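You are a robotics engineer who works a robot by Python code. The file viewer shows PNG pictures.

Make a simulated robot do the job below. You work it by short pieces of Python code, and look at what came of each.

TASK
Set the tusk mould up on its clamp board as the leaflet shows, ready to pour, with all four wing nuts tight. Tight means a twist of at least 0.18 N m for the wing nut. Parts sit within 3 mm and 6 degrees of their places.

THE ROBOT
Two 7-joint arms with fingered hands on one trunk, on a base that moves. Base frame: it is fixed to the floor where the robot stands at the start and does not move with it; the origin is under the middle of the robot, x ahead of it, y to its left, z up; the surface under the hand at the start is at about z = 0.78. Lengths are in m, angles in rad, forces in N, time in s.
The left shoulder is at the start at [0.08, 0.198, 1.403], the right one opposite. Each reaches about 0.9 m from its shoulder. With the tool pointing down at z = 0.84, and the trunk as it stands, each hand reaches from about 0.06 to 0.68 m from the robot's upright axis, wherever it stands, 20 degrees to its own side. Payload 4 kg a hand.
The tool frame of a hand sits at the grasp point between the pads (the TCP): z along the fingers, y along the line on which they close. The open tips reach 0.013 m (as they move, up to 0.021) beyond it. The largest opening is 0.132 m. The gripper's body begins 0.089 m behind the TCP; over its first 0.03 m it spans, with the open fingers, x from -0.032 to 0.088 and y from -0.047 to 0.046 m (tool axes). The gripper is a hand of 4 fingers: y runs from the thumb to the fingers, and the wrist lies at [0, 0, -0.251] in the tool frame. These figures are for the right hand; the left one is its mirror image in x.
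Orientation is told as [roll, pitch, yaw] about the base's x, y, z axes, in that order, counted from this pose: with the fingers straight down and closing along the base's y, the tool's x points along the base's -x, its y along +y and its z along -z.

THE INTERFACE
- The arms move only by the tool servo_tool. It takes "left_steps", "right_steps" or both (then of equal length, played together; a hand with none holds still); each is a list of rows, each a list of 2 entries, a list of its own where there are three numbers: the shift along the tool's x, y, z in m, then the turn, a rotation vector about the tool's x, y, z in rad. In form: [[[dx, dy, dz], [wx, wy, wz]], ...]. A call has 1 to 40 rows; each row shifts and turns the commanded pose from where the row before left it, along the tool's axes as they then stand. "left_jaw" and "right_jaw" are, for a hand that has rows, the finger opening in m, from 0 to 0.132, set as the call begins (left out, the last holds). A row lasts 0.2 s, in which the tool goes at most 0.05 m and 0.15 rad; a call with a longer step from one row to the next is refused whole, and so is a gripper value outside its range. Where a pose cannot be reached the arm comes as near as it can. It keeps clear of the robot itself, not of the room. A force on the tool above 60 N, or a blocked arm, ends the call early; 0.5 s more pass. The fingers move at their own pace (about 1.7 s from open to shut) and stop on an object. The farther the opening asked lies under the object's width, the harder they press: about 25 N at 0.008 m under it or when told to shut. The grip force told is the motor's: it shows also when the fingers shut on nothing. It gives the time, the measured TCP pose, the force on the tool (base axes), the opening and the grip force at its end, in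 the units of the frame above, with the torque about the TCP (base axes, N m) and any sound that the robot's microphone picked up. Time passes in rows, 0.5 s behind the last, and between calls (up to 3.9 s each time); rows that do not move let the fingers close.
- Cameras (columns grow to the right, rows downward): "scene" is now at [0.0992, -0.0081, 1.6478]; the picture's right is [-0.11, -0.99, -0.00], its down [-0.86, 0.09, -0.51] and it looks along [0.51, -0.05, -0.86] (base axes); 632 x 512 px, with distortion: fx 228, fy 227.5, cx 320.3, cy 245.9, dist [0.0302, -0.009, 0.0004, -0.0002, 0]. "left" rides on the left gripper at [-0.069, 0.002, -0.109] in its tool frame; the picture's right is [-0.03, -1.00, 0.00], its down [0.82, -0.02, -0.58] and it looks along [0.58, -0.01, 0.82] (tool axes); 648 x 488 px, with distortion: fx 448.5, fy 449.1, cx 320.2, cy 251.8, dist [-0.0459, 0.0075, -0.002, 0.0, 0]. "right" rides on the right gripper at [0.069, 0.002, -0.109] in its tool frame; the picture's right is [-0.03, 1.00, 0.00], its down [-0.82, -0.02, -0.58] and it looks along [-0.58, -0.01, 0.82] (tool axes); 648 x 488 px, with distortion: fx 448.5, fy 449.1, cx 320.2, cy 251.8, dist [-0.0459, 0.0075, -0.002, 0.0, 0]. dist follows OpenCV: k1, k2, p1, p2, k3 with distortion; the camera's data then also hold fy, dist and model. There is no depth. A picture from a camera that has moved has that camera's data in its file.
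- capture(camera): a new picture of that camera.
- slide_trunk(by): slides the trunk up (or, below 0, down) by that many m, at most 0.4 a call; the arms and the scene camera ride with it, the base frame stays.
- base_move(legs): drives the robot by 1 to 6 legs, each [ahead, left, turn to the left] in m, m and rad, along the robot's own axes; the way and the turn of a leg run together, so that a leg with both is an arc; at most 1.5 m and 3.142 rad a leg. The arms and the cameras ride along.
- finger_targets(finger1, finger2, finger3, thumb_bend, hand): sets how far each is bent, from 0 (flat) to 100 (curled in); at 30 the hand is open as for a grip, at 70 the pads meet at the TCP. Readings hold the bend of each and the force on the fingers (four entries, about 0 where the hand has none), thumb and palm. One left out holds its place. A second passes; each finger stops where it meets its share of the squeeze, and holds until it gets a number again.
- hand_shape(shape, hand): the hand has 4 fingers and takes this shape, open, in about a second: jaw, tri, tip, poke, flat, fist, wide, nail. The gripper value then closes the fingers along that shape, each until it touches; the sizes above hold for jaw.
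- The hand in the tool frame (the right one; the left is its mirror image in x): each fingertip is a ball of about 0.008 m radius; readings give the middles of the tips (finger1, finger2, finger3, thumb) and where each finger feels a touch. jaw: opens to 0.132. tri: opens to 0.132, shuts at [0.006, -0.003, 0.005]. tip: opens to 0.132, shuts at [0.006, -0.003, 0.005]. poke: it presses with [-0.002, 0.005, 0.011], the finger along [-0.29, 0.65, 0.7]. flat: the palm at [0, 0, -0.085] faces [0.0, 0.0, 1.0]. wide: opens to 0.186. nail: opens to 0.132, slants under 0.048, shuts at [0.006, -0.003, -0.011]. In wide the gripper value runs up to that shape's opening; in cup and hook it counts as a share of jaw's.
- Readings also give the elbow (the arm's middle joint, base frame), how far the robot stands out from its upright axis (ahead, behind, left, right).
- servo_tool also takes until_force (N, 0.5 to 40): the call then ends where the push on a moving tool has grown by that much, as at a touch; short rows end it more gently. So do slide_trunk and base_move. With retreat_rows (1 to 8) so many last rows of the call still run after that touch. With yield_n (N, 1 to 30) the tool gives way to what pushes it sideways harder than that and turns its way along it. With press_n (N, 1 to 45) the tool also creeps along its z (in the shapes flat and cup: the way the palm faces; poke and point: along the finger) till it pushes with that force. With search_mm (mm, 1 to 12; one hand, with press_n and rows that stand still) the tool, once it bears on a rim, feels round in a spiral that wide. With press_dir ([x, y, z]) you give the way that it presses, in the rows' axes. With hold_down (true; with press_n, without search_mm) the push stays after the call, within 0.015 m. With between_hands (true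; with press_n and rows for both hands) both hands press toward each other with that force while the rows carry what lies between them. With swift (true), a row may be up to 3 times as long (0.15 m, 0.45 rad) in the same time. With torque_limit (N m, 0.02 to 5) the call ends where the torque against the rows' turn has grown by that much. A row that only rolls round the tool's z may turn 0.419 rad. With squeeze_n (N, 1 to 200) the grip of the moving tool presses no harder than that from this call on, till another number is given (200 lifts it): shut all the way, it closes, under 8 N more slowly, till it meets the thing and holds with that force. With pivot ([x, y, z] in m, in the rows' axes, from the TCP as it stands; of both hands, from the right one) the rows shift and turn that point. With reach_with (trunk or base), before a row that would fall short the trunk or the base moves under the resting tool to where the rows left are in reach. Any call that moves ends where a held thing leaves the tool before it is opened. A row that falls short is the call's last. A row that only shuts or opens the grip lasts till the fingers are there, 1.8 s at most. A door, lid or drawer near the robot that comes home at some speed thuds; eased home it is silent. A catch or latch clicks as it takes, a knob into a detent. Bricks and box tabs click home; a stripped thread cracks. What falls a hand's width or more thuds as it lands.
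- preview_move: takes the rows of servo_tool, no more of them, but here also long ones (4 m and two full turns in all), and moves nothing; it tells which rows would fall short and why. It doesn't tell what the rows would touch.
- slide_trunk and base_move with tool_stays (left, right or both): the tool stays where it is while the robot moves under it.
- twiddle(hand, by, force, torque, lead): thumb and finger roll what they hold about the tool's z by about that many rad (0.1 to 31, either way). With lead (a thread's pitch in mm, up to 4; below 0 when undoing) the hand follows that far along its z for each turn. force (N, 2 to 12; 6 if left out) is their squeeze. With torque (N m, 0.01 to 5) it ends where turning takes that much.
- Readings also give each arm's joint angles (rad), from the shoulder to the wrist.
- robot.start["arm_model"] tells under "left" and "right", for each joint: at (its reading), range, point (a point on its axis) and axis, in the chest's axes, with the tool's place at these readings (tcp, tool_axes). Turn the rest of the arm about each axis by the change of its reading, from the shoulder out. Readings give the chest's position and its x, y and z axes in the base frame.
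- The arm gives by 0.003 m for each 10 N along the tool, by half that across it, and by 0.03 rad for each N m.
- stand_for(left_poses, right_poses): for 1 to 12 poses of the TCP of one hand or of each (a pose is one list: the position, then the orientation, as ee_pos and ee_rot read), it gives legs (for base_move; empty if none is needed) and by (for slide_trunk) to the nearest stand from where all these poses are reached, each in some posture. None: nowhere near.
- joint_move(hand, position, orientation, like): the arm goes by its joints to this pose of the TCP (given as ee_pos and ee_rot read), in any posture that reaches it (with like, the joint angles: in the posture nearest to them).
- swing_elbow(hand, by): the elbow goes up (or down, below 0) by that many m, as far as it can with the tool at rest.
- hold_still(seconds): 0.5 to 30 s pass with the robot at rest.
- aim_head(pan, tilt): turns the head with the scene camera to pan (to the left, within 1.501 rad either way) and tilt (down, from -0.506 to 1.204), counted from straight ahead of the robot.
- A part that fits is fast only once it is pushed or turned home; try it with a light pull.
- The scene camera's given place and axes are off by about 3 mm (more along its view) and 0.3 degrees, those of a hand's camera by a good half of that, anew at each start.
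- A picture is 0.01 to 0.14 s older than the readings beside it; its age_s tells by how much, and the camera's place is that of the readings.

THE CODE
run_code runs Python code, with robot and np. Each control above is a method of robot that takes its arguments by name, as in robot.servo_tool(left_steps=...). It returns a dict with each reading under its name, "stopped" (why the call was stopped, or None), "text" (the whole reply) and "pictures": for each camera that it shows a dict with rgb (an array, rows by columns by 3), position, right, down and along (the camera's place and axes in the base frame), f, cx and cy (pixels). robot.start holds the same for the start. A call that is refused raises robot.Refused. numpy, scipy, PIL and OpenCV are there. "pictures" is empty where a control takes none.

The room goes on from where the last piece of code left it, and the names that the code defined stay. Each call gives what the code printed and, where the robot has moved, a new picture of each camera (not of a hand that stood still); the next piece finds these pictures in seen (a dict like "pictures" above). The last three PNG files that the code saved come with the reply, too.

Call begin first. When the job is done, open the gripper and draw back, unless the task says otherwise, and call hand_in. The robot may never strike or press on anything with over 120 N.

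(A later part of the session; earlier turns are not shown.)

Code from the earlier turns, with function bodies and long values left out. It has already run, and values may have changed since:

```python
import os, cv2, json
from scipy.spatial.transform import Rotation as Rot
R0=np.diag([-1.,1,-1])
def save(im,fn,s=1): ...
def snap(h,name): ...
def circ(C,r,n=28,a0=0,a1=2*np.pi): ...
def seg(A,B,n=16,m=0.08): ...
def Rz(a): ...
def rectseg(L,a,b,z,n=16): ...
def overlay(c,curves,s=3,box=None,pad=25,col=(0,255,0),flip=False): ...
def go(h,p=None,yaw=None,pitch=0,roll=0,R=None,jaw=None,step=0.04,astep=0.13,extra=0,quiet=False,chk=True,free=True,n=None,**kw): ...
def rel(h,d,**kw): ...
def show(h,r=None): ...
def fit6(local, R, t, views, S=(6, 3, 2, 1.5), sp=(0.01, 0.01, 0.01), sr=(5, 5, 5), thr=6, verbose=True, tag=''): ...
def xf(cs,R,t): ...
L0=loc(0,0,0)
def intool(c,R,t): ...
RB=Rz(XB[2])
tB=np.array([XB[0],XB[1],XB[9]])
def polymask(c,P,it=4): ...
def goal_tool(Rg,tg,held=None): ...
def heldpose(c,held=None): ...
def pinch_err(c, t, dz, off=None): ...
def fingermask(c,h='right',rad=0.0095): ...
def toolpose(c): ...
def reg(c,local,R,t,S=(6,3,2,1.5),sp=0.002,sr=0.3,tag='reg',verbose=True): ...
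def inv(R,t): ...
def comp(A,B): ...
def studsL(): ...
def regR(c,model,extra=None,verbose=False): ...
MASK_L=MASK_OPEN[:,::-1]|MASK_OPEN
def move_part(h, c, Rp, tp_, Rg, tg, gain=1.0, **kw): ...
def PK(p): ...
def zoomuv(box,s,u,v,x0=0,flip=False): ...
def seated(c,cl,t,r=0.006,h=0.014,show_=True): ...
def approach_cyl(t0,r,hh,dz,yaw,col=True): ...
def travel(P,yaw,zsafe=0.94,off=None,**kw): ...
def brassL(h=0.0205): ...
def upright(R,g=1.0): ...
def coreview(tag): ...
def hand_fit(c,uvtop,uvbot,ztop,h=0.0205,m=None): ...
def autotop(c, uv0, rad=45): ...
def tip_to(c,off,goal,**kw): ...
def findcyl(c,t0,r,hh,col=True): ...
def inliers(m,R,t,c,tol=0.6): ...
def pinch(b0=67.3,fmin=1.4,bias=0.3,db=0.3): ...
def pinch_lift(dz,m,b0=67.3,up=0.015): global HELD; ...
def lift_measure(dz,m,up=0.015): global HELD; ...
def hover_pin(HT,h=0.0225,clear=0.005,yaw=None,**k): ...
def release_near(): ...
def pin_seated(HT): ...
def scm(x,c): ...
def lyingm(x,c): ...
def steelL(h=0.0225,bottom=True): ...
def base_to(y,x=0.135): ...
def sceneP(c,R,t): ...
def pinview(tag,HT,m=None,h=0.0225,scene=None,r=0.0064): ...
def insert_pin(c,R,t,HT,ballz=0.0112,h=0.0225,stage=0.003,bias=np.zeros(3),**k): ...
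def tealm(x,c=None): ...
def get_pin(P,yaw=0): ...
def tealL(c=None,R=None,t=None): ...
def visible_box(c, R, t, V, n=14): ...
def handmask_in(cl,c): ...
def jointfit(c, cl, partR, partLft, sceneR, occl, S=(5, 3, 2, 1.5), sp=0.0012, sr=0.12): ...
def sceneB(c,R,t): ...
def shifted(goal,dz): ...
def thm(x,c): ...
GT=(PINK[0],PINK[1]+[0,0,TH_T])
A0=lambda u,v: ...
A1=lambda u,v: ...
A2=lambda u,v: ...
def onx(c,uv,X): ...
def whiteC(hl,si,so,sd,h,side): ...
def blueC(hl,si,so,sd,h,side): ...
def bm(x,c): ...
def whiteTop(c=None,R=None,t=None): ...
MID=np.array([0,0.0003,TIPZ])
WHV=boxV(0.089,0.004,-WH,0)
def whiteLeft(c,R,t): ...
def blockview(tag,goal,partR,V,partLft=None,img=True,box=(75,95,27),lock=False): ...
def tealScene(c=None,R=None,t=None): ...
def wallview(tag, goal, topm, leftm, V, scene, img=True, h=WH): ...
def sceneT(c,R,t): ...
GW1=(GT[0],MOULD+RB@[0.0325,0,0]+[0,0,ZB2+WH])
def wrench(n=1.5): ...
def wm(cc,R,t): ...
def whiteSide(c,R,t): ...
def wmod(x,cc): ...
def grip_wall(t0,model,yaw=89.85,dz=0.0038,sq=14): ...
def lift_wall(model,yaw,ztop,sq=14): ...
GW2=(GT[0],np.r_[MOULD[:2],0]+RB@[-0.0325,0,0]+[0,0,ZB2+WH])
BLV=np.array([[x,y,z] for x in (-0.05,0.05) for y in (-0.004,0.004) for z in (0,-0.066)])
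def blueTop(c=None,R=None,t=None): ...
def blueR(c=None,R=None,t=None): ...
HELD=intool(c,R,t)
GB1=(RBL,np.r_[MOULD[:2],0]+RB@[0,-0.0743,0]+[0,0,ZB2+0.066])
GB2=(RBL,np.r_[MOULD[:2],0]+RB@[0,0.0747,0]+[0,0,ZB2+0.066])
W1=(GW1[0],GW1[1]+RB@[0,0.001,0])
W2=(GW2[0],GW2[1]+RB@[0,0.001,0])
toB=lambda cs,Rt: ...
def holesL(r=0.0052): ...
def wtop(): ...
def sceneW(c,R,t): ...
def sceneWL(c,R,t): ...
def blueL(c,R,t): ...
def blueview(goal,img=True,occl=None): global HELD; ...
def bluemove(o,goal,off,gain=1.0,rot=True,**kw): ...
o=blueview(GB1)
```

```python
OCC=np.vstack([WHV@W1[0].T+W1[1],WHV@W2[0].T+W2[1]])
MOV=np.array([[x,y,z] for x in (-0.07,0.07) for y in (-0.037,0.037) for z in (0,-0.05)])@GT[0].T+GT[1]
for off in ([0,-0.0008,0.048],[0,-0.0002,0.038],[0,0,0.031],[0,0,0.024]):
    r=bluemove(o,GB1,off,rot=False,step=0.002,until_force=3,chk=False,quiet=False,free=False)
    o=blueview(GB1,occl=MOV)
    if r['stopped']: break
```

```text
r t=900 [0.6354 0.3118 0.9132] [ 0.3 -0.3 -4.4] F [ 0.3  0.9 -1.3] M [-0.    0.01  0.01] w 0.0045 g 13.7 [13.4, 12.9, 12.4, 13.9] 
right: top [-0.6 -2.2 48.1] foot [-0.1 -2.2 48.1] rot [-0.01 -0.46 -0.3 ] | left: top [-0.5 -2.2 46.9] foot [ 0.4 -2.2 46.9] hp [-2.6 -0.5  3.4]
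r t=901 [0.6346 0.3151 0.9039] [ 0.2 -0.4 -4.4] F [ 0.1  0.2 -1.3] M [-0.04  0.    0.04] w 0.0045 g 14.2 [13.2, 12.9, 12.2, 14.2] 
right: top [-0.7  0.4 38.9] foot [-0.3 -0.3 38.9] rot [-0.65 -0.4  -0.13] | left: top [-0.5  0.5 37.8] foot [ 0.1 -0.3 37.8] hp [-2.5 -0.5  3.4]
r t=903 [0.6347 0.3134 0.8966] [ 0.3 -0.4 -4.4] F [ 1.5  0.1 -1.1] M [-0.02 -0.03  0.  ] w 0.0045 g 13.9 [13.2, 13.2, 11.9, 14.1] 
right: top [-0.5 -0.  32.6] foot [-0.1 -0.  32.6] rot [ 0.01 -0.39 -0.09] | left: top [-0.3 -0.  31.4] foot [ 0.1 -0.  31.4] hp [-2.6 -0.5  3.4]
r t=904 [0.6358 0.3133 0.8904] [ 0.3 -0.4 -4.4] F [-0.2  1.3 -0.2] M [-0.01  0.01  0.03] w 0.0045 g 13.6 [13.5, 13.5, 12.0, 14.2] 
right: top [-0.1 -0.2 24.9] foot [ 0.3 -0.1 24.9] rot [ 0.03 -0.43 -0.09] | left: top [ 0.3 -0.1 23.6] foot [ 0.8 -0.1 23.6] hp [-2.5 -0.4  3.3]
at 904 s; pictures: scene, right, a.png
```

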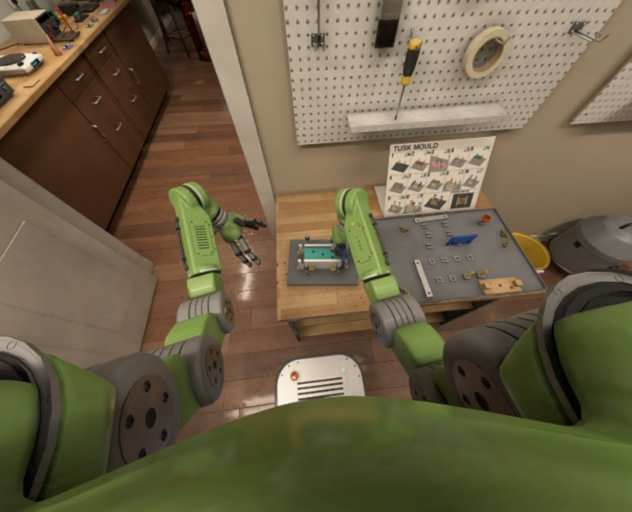

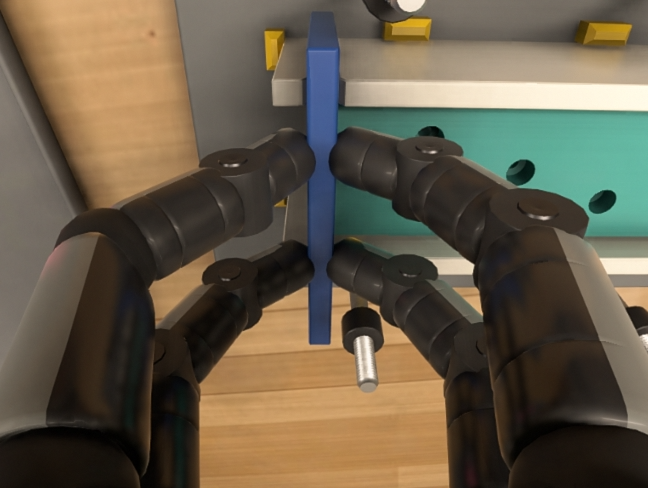

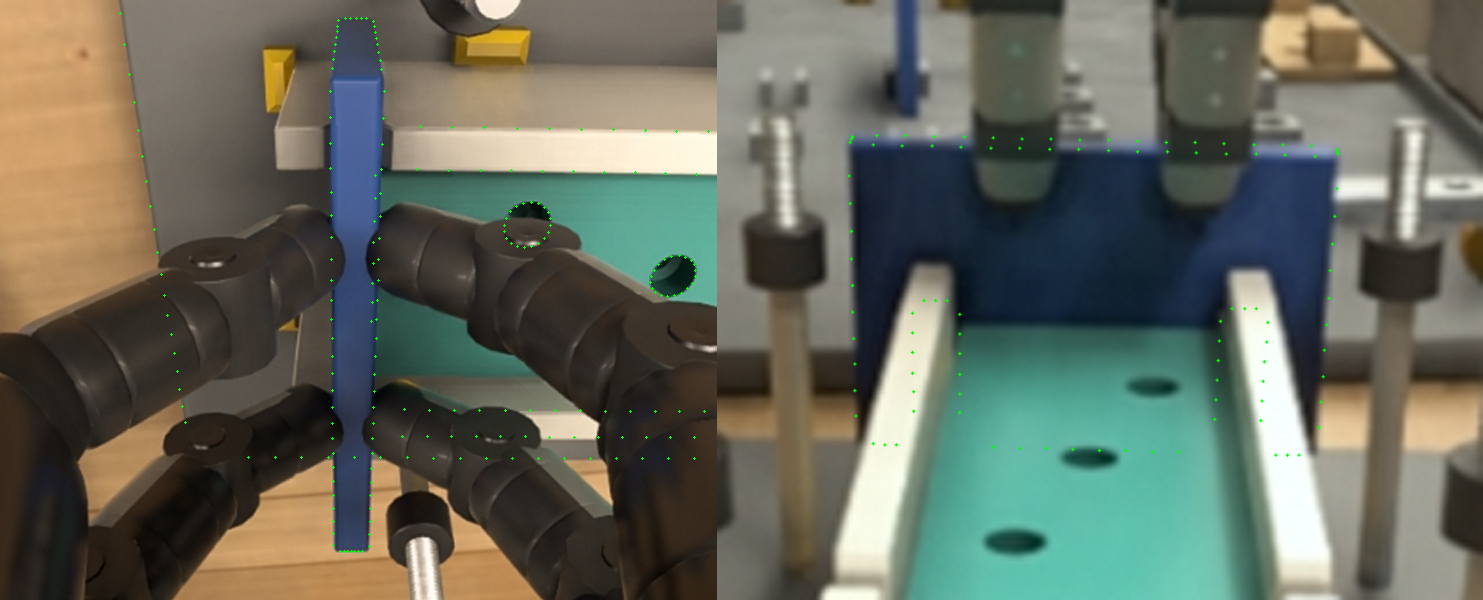

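```python
for off in ([0,0,0.016],[0,0,0.009],[0,0,0.004]):
    r=bluemove(o,GB1,off,rot=False,step=0.002,until_force=3,chk=False,quiet=False,free=False)
    o=blueview(GB1,occl=MOV)
    if r['stopped']: break
```

```text
r t=906 [0.6347 0.3151 0.881 ] [ 0.2 -0.1 -4.3] F [-0.3 -0.4 -0.2] M [0.   0.   0.03] w 0.0048 g 14.2 [13.4, 13.0, 12.4, 14.3] 
right: top [-0.  -0.2 15.2] foot [ 0.3 -0.8 15.2] rot [-0.57 -0.29 -0.07] | left: top [ 0.5 -0.1 13.9] foot [ 0.9 -0.8 13.9] hp [-2.3 -0.4  3.3]
r t=907 [0.636  0.315  0.8754] [ 0.2 -0.1 -4.3] F [-0.4 -0.4 -0.8] M [-0.02  0.01  0.03] w 0.0048 g 14.7 [13.4, 13.0, 12.6, 14.5] 
right: top [-0.3 -0.2 10.2] foot [ 0.  -0.8 10.2] rot [-0.5  -0.32 -0.01] | left: top [ 0.3 -0.1  8.8] foot [ 0.7 -0.7  8.8] hp [-2.3 -0.4  3.3]
r t=908 [0.636  0.3134 0.8705] [ 0.2 -0.1 -4.3] F [ 0.  -1.4  0.3] M [-0.03 -0.02  0.02] w 0.0048 g 13.6 [13.2, 12.8, 12.6, 15.1] 
right: top [-0.1 -0.2  5.8] foot [-0.  -1.1  5.8] rot [-0.86 -0.07  0.02] | left: top [ 0.9 -0.   4.3] foot [ 0.9 -1.   4.3] hp [-2.  -0.5  3.3]
at 908 s; pictures: scene, right, a.png
```

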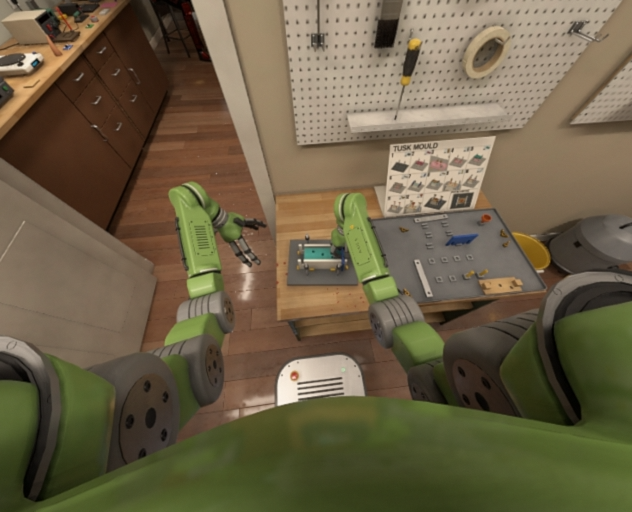

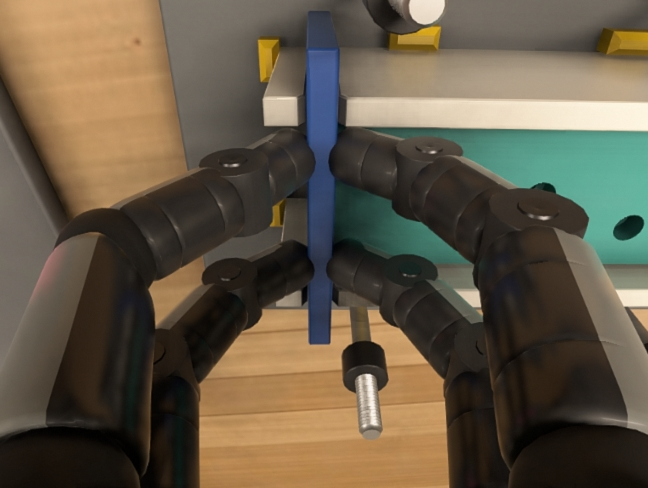

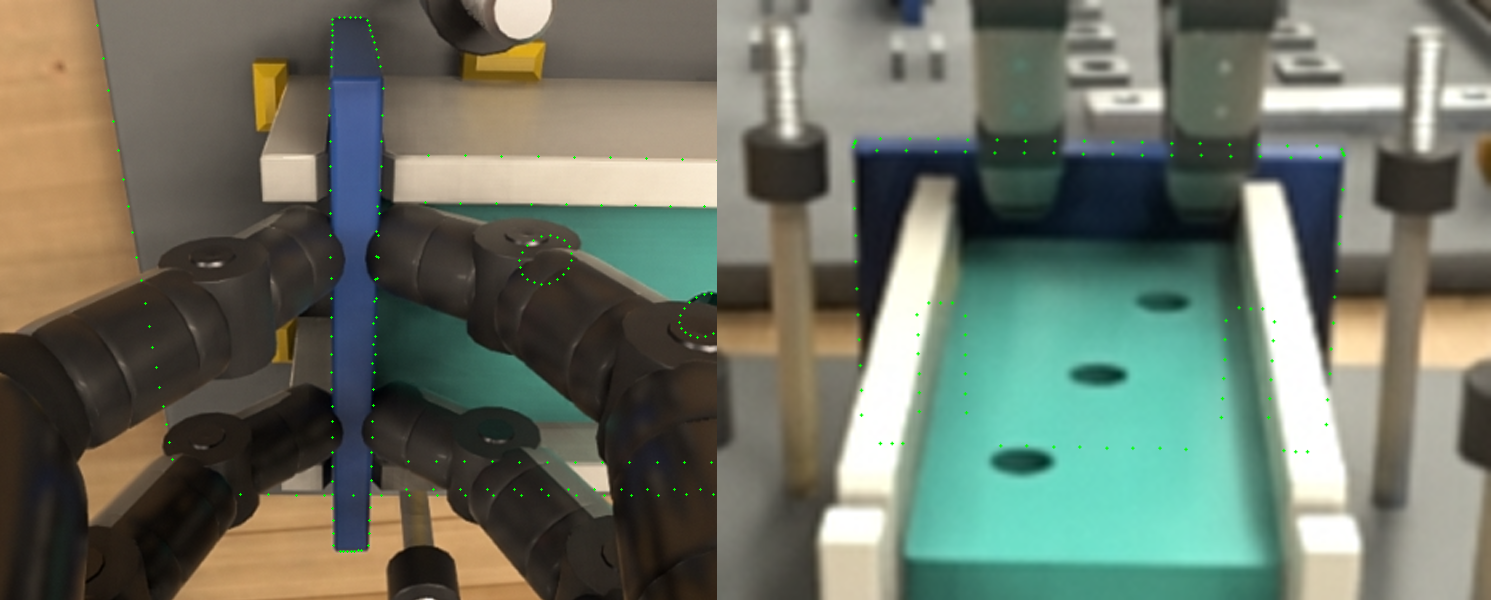

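```python
go('right',jaw=0.018,extra=4,free=False);rel('right',[0,0,0.03],step=0.01,extra=1,until_force=4)
rel('right',[0,0,0.03],step=0.02,extra=2,quiet=True)
def bluecheck(goal):
    c=snap('right','k');c=regR(c,sceneW,extra=polymask(c,BLV@goal[0].T+goal[1],3));c['mask']=fingermask(c)
    cl=snap('left','L1');cl['mask']=MASK_L|polymask(cl,BLV@goal[0].T+goal[1],2);reg(cl,sceneWL,RB,tB,S=(8,4,2,1.5),sp=0.003,sr=0.4,verbose=False)
    R,t=fit6(blueTop,*goal,[c],S=(5,3,2),sp=(0.001,0.001,0.00001),sr=(0.01,0.01,1),thr=5,verbose=False);print(RB.T@(t-goal[1])*1000)
    b=overlay(cl,xf(blueL(cl,*goal),*goal),4,pad=30,flip=True);b=cv2.resize(b,(int(b.shape[1]*600/b.shape[0]),600))
    a=overlay(c,xf(blueTop(),*goal),1.6,box=[100,0,548,376])[:600];save(np.hstack([a,b[:a.shape[0]]]),'a.png')
bluecheck(GB1)
```

```text
r t=910 [0.6348 0.3156 0.8706] [ 0.2 -0.1 -4.6] F [ 0.4 -0.  -0.6] M [-0.01  0.01 -0.02] w 0.0182 g 0.0 [0.1, 0.1, 0.0, 0.0] 
r t=912 [0.6377 0.3142 0.9   ] [ 0.2 -0.1 -4.6] F [-0.1 -0.2  0.8] M [ 0.02  0.   -0.01] w 0.0182 g 0.1 [0.0, 0.0, 0.0, 0.0] 
[ 0.9305  0.3135 -0.    ]
at 913 s; pictures: scene, right, a.png
```

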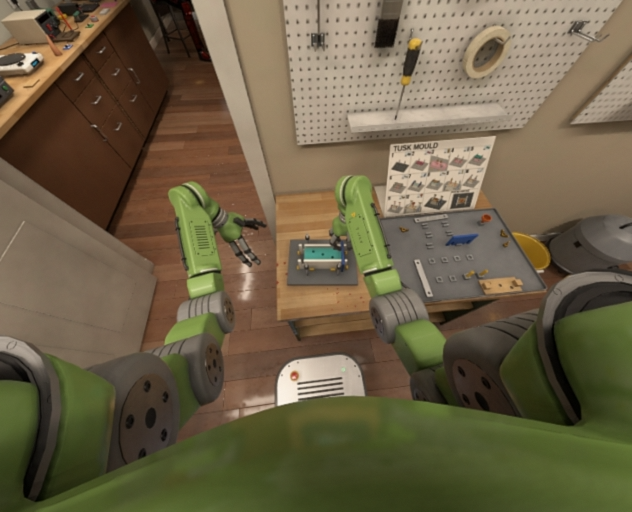

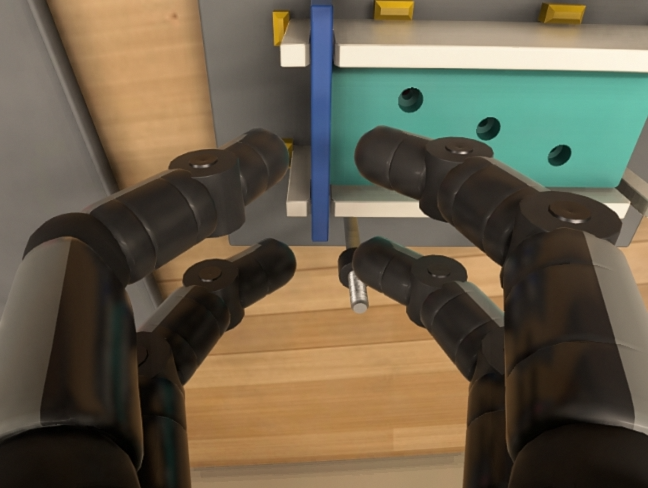

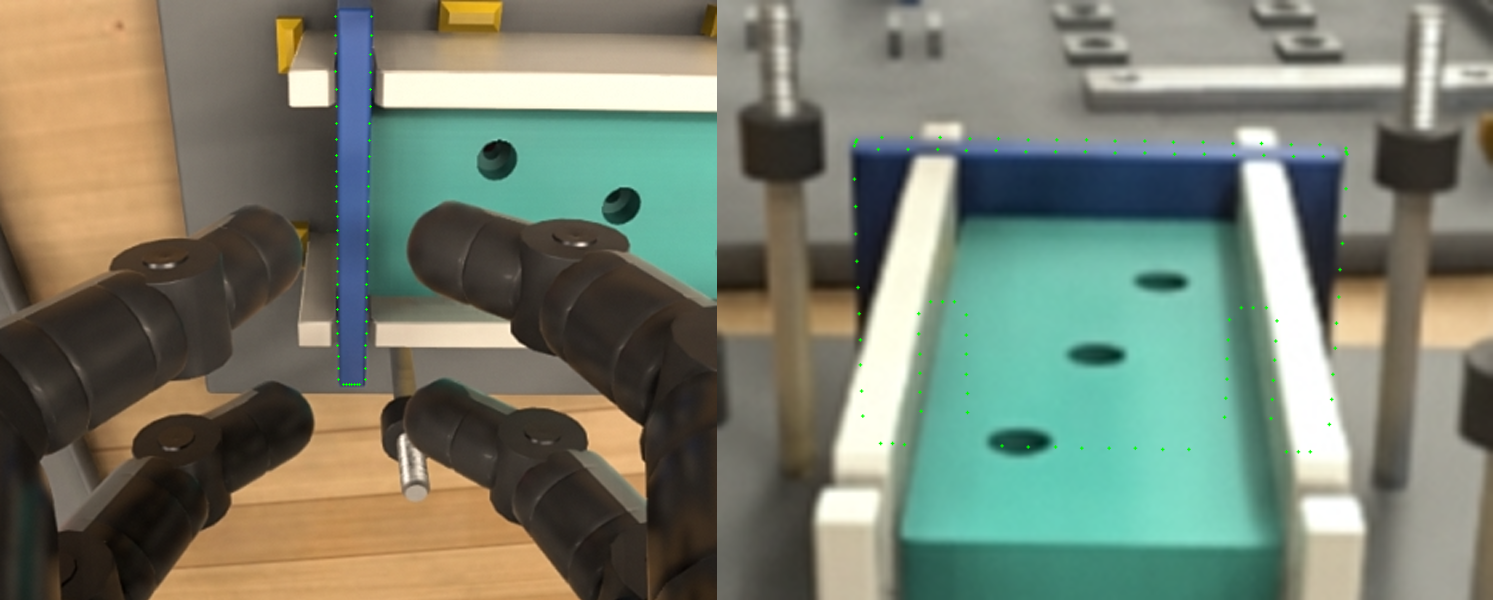

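```python
def grip_wall(t0,model,yaw=89.85,dz=0.0038,n=6,tol=(0.0008,0.0011,0.0007)):
    spz=(0.002,0.002,0.000005)
    c=snap('right','w');c['mask']=fingermask(c);R,t=fit6(model,Rz(yaw),t0,[c],S=(8,4,2),sp=spz,sr=(0.001,0.001,0.5),thr=5)
    e=pinch_err(c,t,dz,MID);print('err',e*1000)
    rel('right',e,step=0.003,extra=2,until_force=3,quiet=True)
    for i in range(n):
        c=snap('right','w');c['mask']=fingermask(c);R,t=fit6(model,Rz(yaw),t0,[c],S=(8,4,2),sp=spz,sr=(0.001,0.001,0.5),thr=5,verbose=False);e=pinch_err(c,t,dz,MID);print('err',e*1000,'yaw',np.degrees(Rot.from_matrix(toolpose(c)[0]@R0.T@R.T).as_rotvec())[2])
        if (np.abs(e)<tol).all() or i==n-1: break
        rel('right',e*0.5,extra=2,quiet=True,free=False)
    return c,R,t
go('right',[0.64,0.30,0.98],40,jaw=0.03,quiet=True)
base_to(0.14)
t0=np.array([0.6679,-0.1819,0.8495])
travel(t0+[0,0,0.02],89.85,zsafe=0.96,off=MID);show('right')
c=snap('right','w');c['mask']=fingermask(c);R,t=fit6(blueTop,Rz(89.85),t0,[c],S=(12,8,4,2),sp=(0.002,0.002,0.000005),sr=(0.001,0.001,0.5),thr=5)
save(overlay(c,xf(blueTop(),R,t),2,box=[0,0,648,488]),'b.png')
assert np.linalg.norm(t-t0)<0.004
c,R,t=grip_wall(t,blueTop,89.85,dz=0.0042)
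c,R,t=lift_wall(blueTop,89.85,0.8495)
R,t=fit6(blueR,R,t,[c],S=(6,4,2),sp=(0.001,0.001,0.001),sr=(1,1,1),thr=5);HELD=intool(c,R,t);print(HELD[1])
save(overlay(c,xf(blueR(),R,t),2,box=[0,0,648,488]),'a.png')
```

```text
NOTE: cut short: leg 1
base (array([0.1308, 0.184 ]), np.float64(-0.20828286265283927))  [0.67   0.6278 0.9296]
r t=924 [ 0.667  -0.1816  0.8776] [-0.1 -0.2 89.8] F [-0.3  0.4 -0.5] M [0.02 0.01 0.01] w 0.0298 g 0.1 [0.0, 0.1, 0.0, 0.0] 
 t [ 0.6675 -0.1826  0.8495] rpy [ 0.   -0.   89.89] n 58 inl 52 med 0.11
 t [ 0.6675 -0.1826  0.8495] rpy [ 0.   -0.   89.89] n 58 inl 53 med 0.10
err [  2.036   -2.6008 -24.39  ]
err [-1.2705  2.5533  0.2182] yaw 0.06027958957027349
err [-1.302   1.1381  0.6588] yaw 0.06572798734786989
err [ 0.1331 -0.0051 -0.4378] yaw 0.10523837969093587
r t=930 [ 0.6678 -0.1838  0.8522] [-0.1 -0.2 89.8] F [-0.6  0.1 -0.5] M [-0.01  0.01  0.01] w 0.0026 g 13.6 [12.9, 13.3, 13.0, 13.2] 
[[0.0176, 0.0101, 0.0044], [-0.0178, 0.0096, 0.0044], [-0.0183, -0.0072, 0.0047], [0.0178, -0.0087, 0.0056]]
top rel tcp -0.002960603213656099
r t=934 [ 0.6682 -0.1828  0.9773] [-0.1 -0.2 89.8] F [-0.5 -0.2 -0.3] M [-0.01 -0.02  0.02] w 0.0026 g 13.9 [12.8, 13.2, 13.0, 13.1] 
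 t [ 0.6653 -0.1822  0.9741] rpy [-0.   -0.   89.12] n 44 inl 44 med 0.09
 t [ 0.6653 -0.1823  0.9742] rpy [-0.5   0.06 89.14] n 65 inl 65 med 0.08
[-0.0004  0.0013  0.0028]
at 934 s; pictures: scene, right, left, b.png, a.png
```

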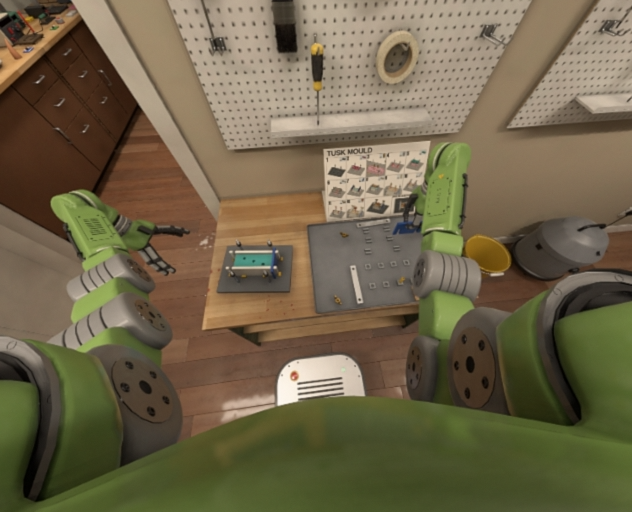

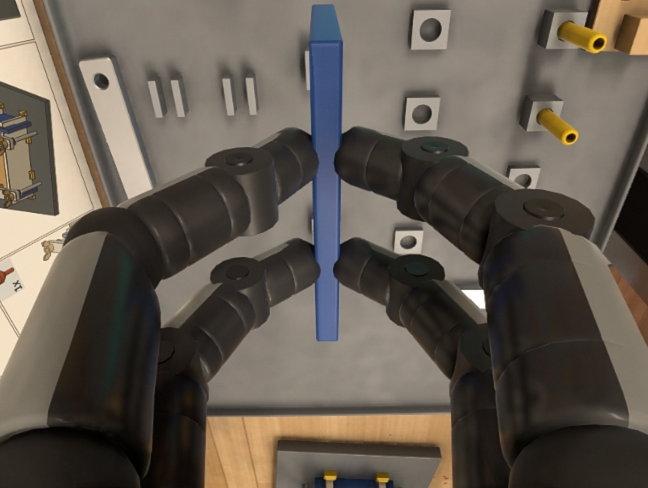

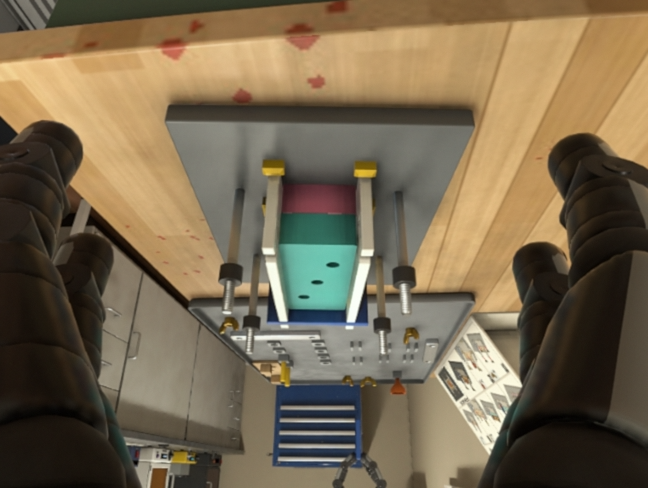

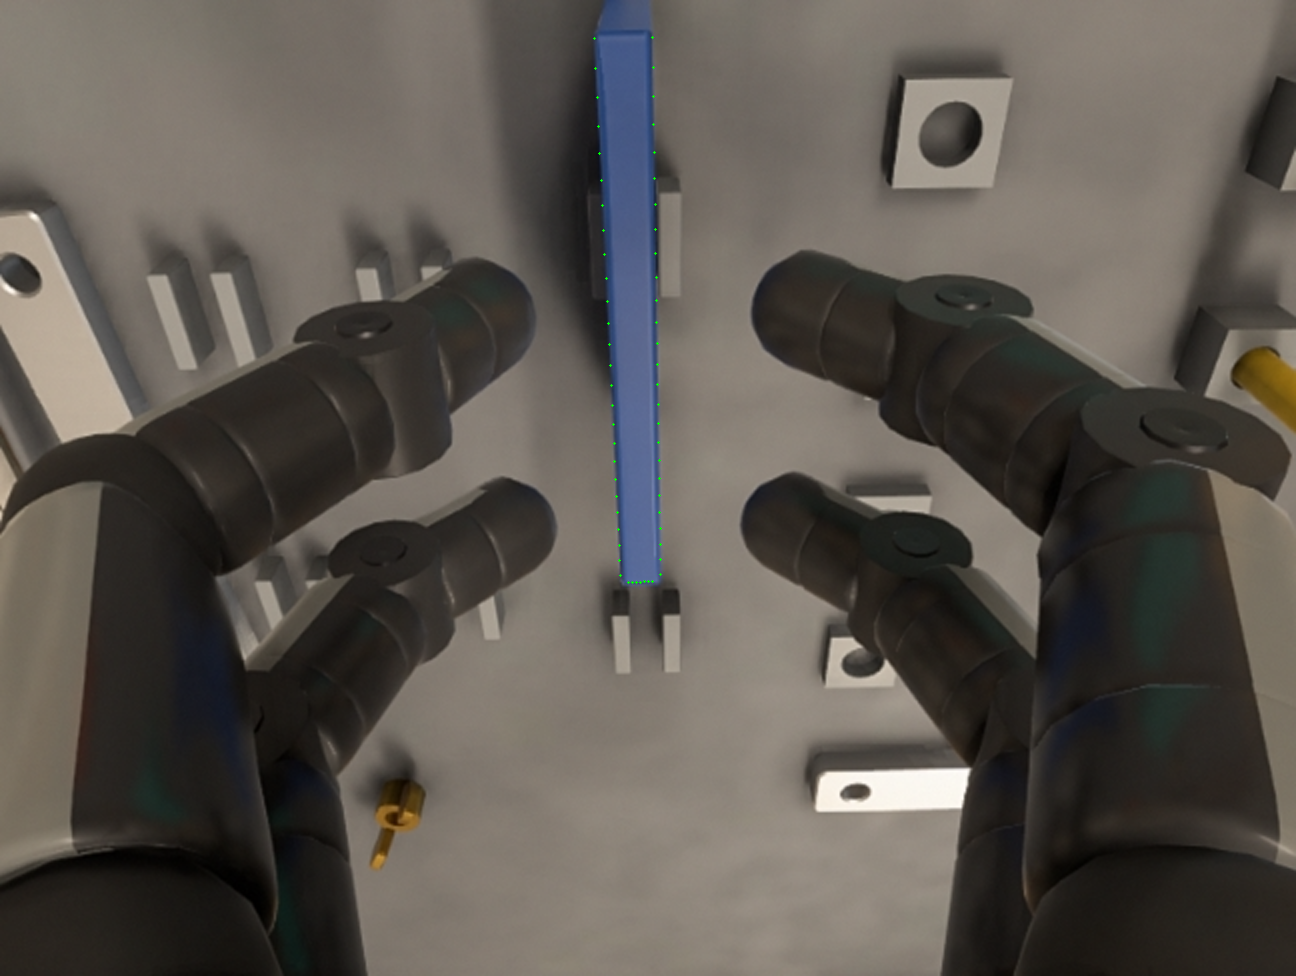

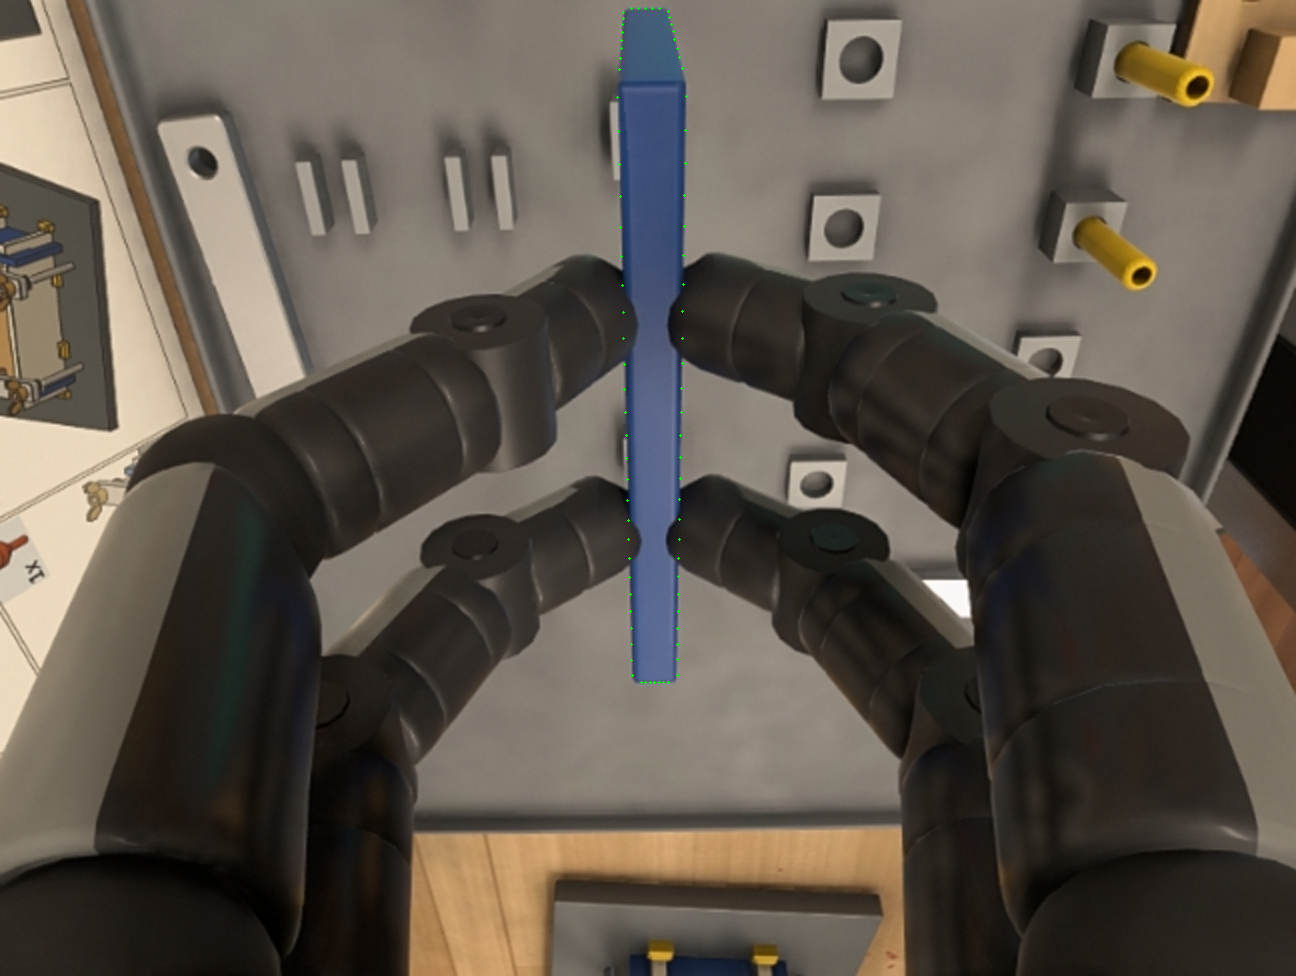

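```python
go('right',[0.65,-0.03,1.0],45,step=0.02,quiet=True)
base_to(0.46)
Rt,tt=goal_tool(GB2[0],GB2[1]+[0,0,0.12]);go('right',tt,R=Rt,step=0.02,extra=2)
rel('right',[0,0,-0.04],step=0.012,extra=2,quiet=True)
o=blueview(GB2)
```

```text
base (array([0.1406, 0.4692]), np.float64(-0.6093533192444159))  [0.6721 0.6257 0.9298]
r t=945 [0.6535 0.4605 0.9851] [ 0.6 -0.4 -5.7] F [ 0.5  0.7 -1.4] M [-0.    0.02  0.02] w 0.0026 g 14.0 [12.8, 13.0, 12.9, 13.0] 
right: top [ 2.7  0.8 79. ] foot [ 2.6  1.2 79. ] rot [ 0.28  0.02 -0.14] | left: top [ 2.1  0.8 79.6] foot [ 1.8  1.  79.6] hp [-0.5  1.2  2.9]
at 947 s; pictures: scene, right, a.png
```

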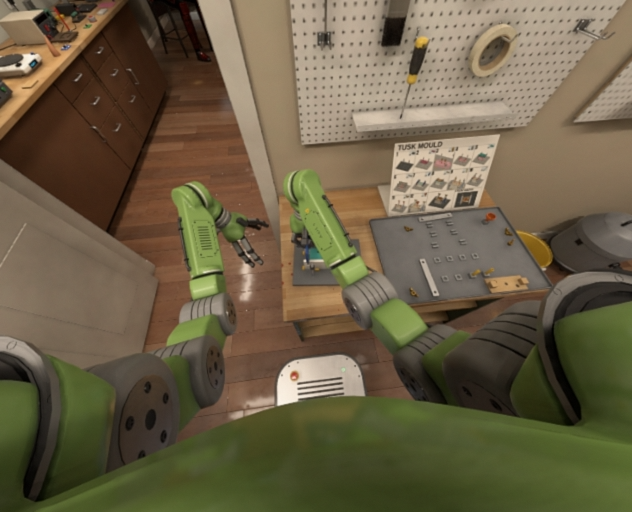

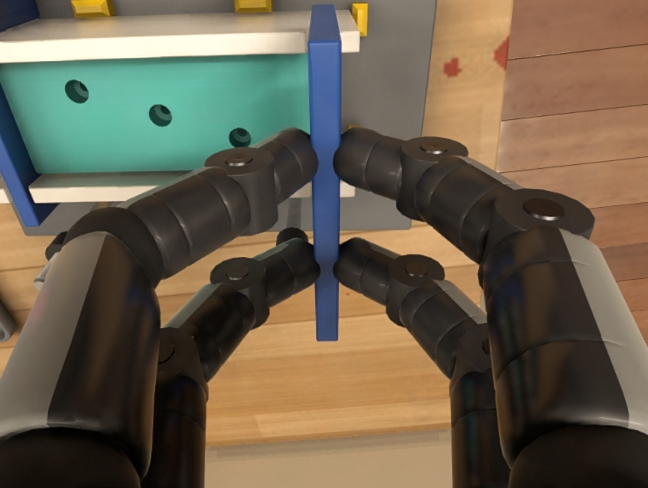

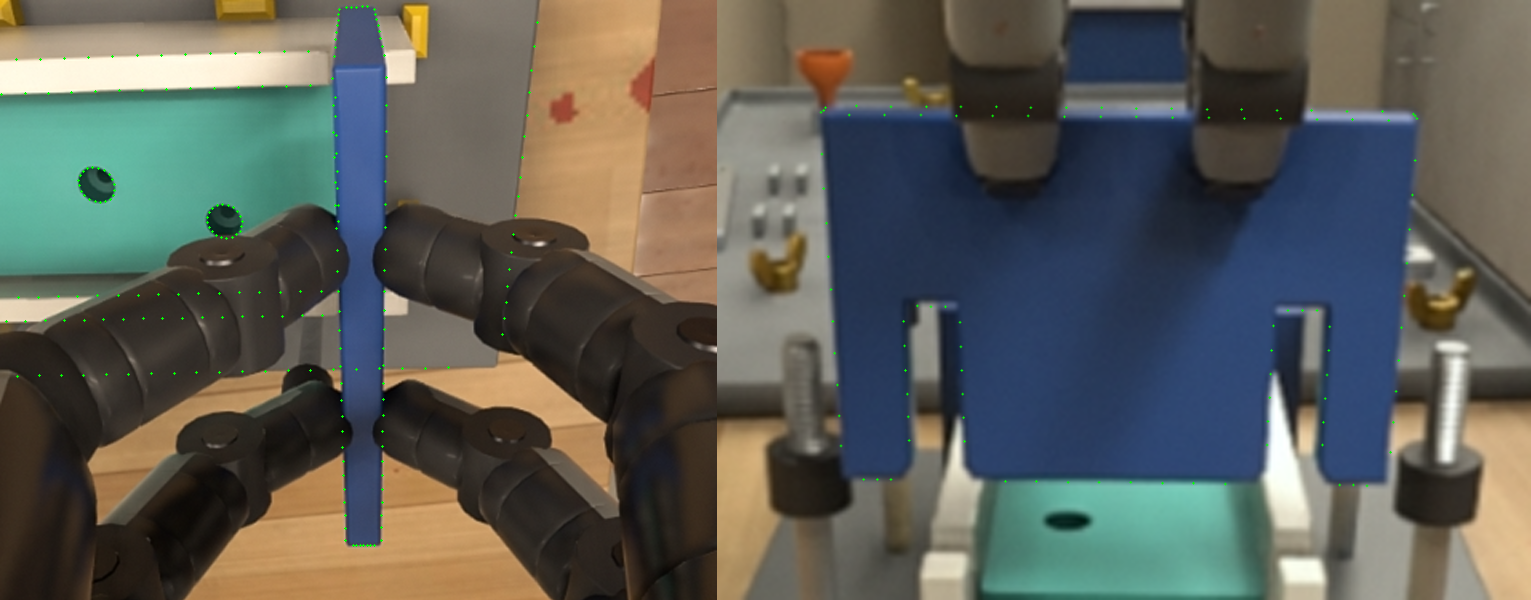

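```python
bluemove(o,GB2,[0,0.001,0.070],step=0.004,until_force=3)
o=blueview(GB2)
for off in ([0,0.001,0.060],[0,0.001,0.048],[0,0.0003,0.038],[0,0.0002,0.031],[0,0.0002,0.024]):
    r=bluemove(o,GB2,off,rot=False,step=0.002,until_force=3,chk=False,quiet=False,free=False)
    o=blueview(GB2)
    if r['stopped']: break
```

```text
right: top [ 0.4  1.1 69.7] foot [ 0.3  0.9 69.7] rot [-0.21  0.05 -0.19] | left: top [-0.3  1.  70.2] foot [-0.5  0.8 70.2] hp [-0.5  1.2  2.9]
r t=950 [0.6512 0.4595 0.9269] [-0.1 -0.2 -5.9] F [-0.2  0.1 -0.3] M [0.02 0.   0.  ] w 0.0023 g 13.7 [13.4, 12.8, 12.8, 13.5] 
right: top [ 0.1 -0.1 60.3] foot [-0.  -0.4 60.3] rot [-0.19  0.12 -0.17] | left: top [-0.5 -0.2 60.9] foot [-1.  -0.5 60.9] hp [-0.5  1.2  2.9]
r t=952 [0.6528 0.4636 0.9155] [-0.2 -0.2 -5.9] F [ 0.5 -0.8  0.7] M [-0.04 -0.04 -0.05] w 0.0023 g 14.2 [13.5, 12.3, 13.6, 13.3] 
right: top [ 0.2  2.3 48.5] foot [ 0.2  0.4 48.5] rot [-1.66 -0.   -0.38] | left: top [-0.5  2.2 49.1] foot [-0.5  0.3 49.1] hp [-0.5  1.2  2.9]
r t=953 [0.6516 0.4605 0.9036] [-0.1 -0.2 -5.7] F [-0.2  0.3 -0.5] M [ 0.02 -0.03 -0.01] w 0.0023 g 14.1 [13.5, 12.9, 12.8, 13.4] 
right: top [ 1.2  0.2 36.1] foot [-0.7 -0.3 36.1] rot [-0.42  1.63 -0.43] | left: top [-1.4 -0.1 36.8] foot [-1.4 -0.4 36.8] hp [-0.5  1.2  2.9]
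r t=954 [0.6515 0.4607 0.8986] [-0.1 -0.2 -5.7] F [ 0.3 -0.2 -0.6] M [-0.02  0.01 -0.02] w 0.0023 g 13.5 [13.4, 13.0, 12.9, 13.4] 
right: top [-0.9  0.3 31.5] foot [-0.9  0.3 31.5] rot [-0.05  0.03  0.08] | left: top [-1.2  0.3 31.7] foot [-1.3  0.2 31.7] hp [-0.5  1.2  2.9]
r t=956 [0.6536 0.4596 0.8894] [-0.1 -0.2 -5.7] F [ 0.3  0.3 -0.2] M [0. 0. 0.] w 0.0023 g 14.2 [13.4, 13.0, 13.0, 13.4] 
right: top [ 0.6  0.2 22.7] foot [ 0.6 -0.1 22.7] rot [-0.27  0.03 -0.16] | left: top [ 0.   0.1 23.2] foot [-0.2 -0.2 23.2] hp [-0.5  1.2  2.9]
at 956 s; pictures: scene, right, a.png
```

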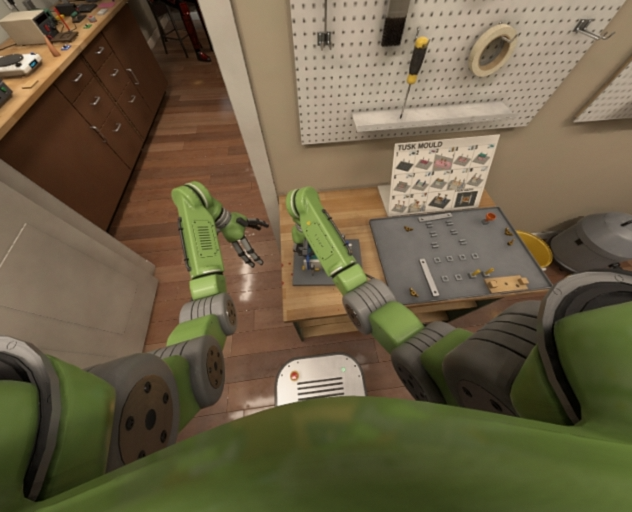

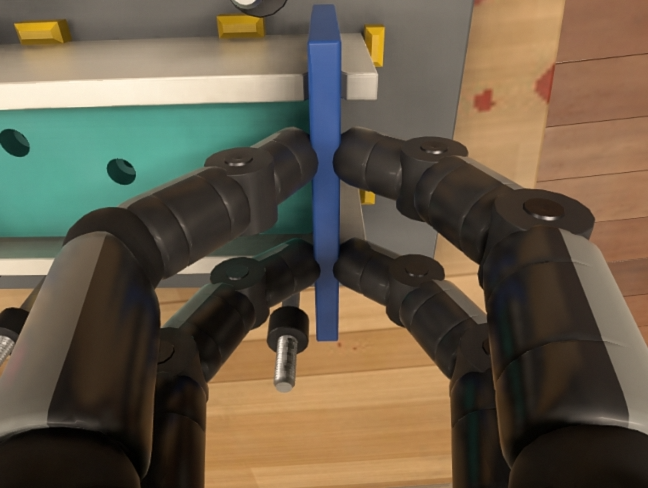

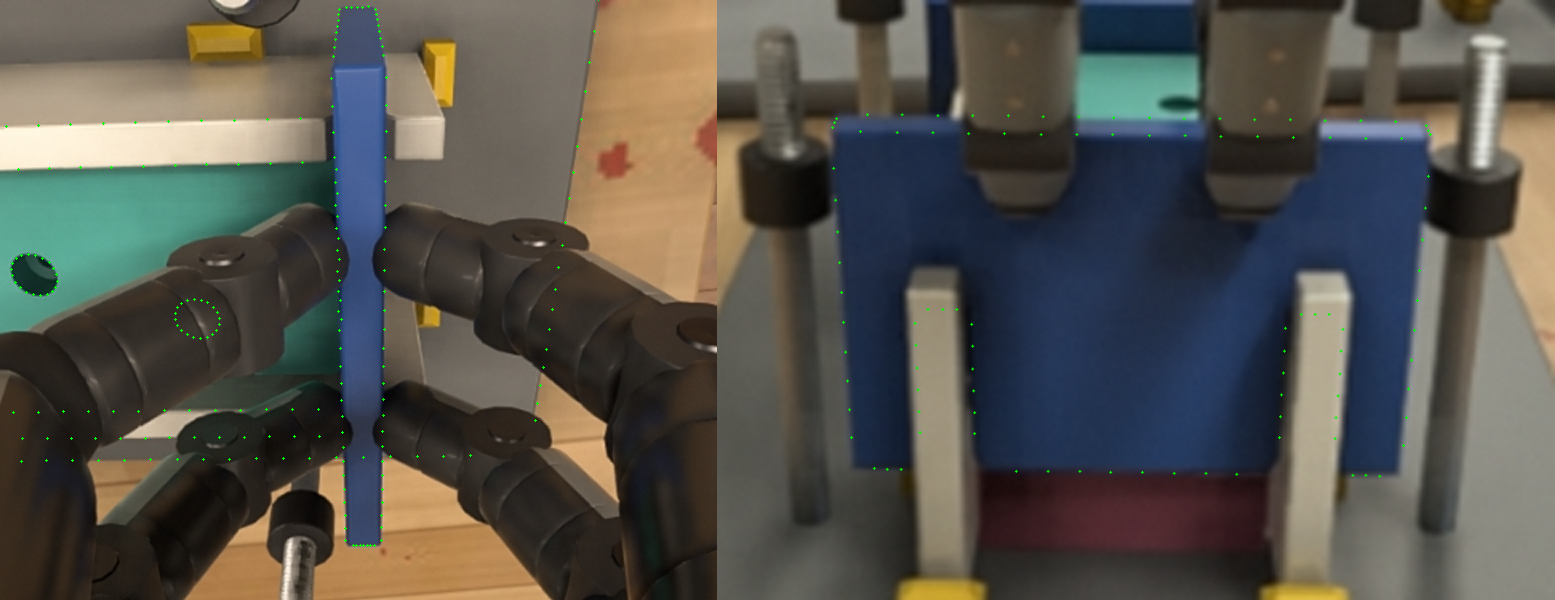

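```python
for dz in (0.008,0.007,0.0055):
    r=rel('right',[0,0,-dz],step=0.002,extra=2,until_force=3,chk=False,free=False)
    o=blueview(GB2,img=False)
    if r['stopped']: break
if o[1][1][2]-GB2[1][2]<0.005:
    go('right',jaw=0.018,extra=4,free=False);rel('right',[0,0,0.03],step=0.01,extra=1,until_force=4)
    rel('right',[0,0,0.03],step=0.02,extra=2,quiet=True);bluecheck(GB2)
```

```text
r t=957 [0.6523 0.4603 0.882 ] [-0.1 -0.2 -5.7] F [ 0.1 -0.2 -1.1] M [ 0.   -0.01 -0.01] w 0.0023 g 13.6 [13.5, 13.1, 12.8, 13.5] 
right: top [ 0.8 -0.4 15.9] foot [ 0.8 -0.3 15.9] rot [0.07 0.01 0.  ] | left: top [ 0.8 -0.4 16.1] foot [ 0.6 -0.3 16.1] hp [-0.4  1.2  2.8]
r t=959 [0.6544 0.4599 0.8733] [-0.1 -0.2 -5.7] F [ 0.5 -1.  -1.3] M [ 0.02 -0.04  0.  ] w 0.0023 g 14.7 [13.2, 12.8, 13.1, 13.5] 
right: top [0.6 0.5 7.7] foot [0.4 0.4 7.7] rot [-0.03  0.18  0.17] | left: top [0.8 0.5 7.4] foot [0.3 0.4 7.4] hp [-0.4  1.1  2.8]
r t=960 [0.6538 0.4603 0.8693] [-0.1 -0.2 -5.7] F [-0.5  0.3 -0.2] M [0.01 0.02 0.  ] w 0.0023 g 13.9 [13.6, 12.9, 13.0, 13.5] 
right: top [ 0.7 -0.   3.8] foot [0.6 0.1 3.8] rot [0.14 0.04 0.17] | left: top [1.2 0.  2.7] foot [0.7 0.1 2.7] hp [-0.3  1.2  2.8]
r t=962 [0.6538 0.4602 0.8693] [-0.1 -0.2 -5.7] F [-0.2  0.1  0. ] M [ 0.   -0.02  0.  ] w 0.017 g 0.0 [0.0, 0.1, 0.0, 0.0] 
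r t=964 [0.6535 0.46   0.9004] [-0.1 -0.2 -5.7] F [ 0.3  0.5 -0.4] M [0.01 0.02 0.03] w 0.017 g 0.1 [0.1, 0.1, 0.0, 0.1] 
[ 0.5408  0.084  -0.    ]
at 965 s; pictures: scene, right, a.png
```

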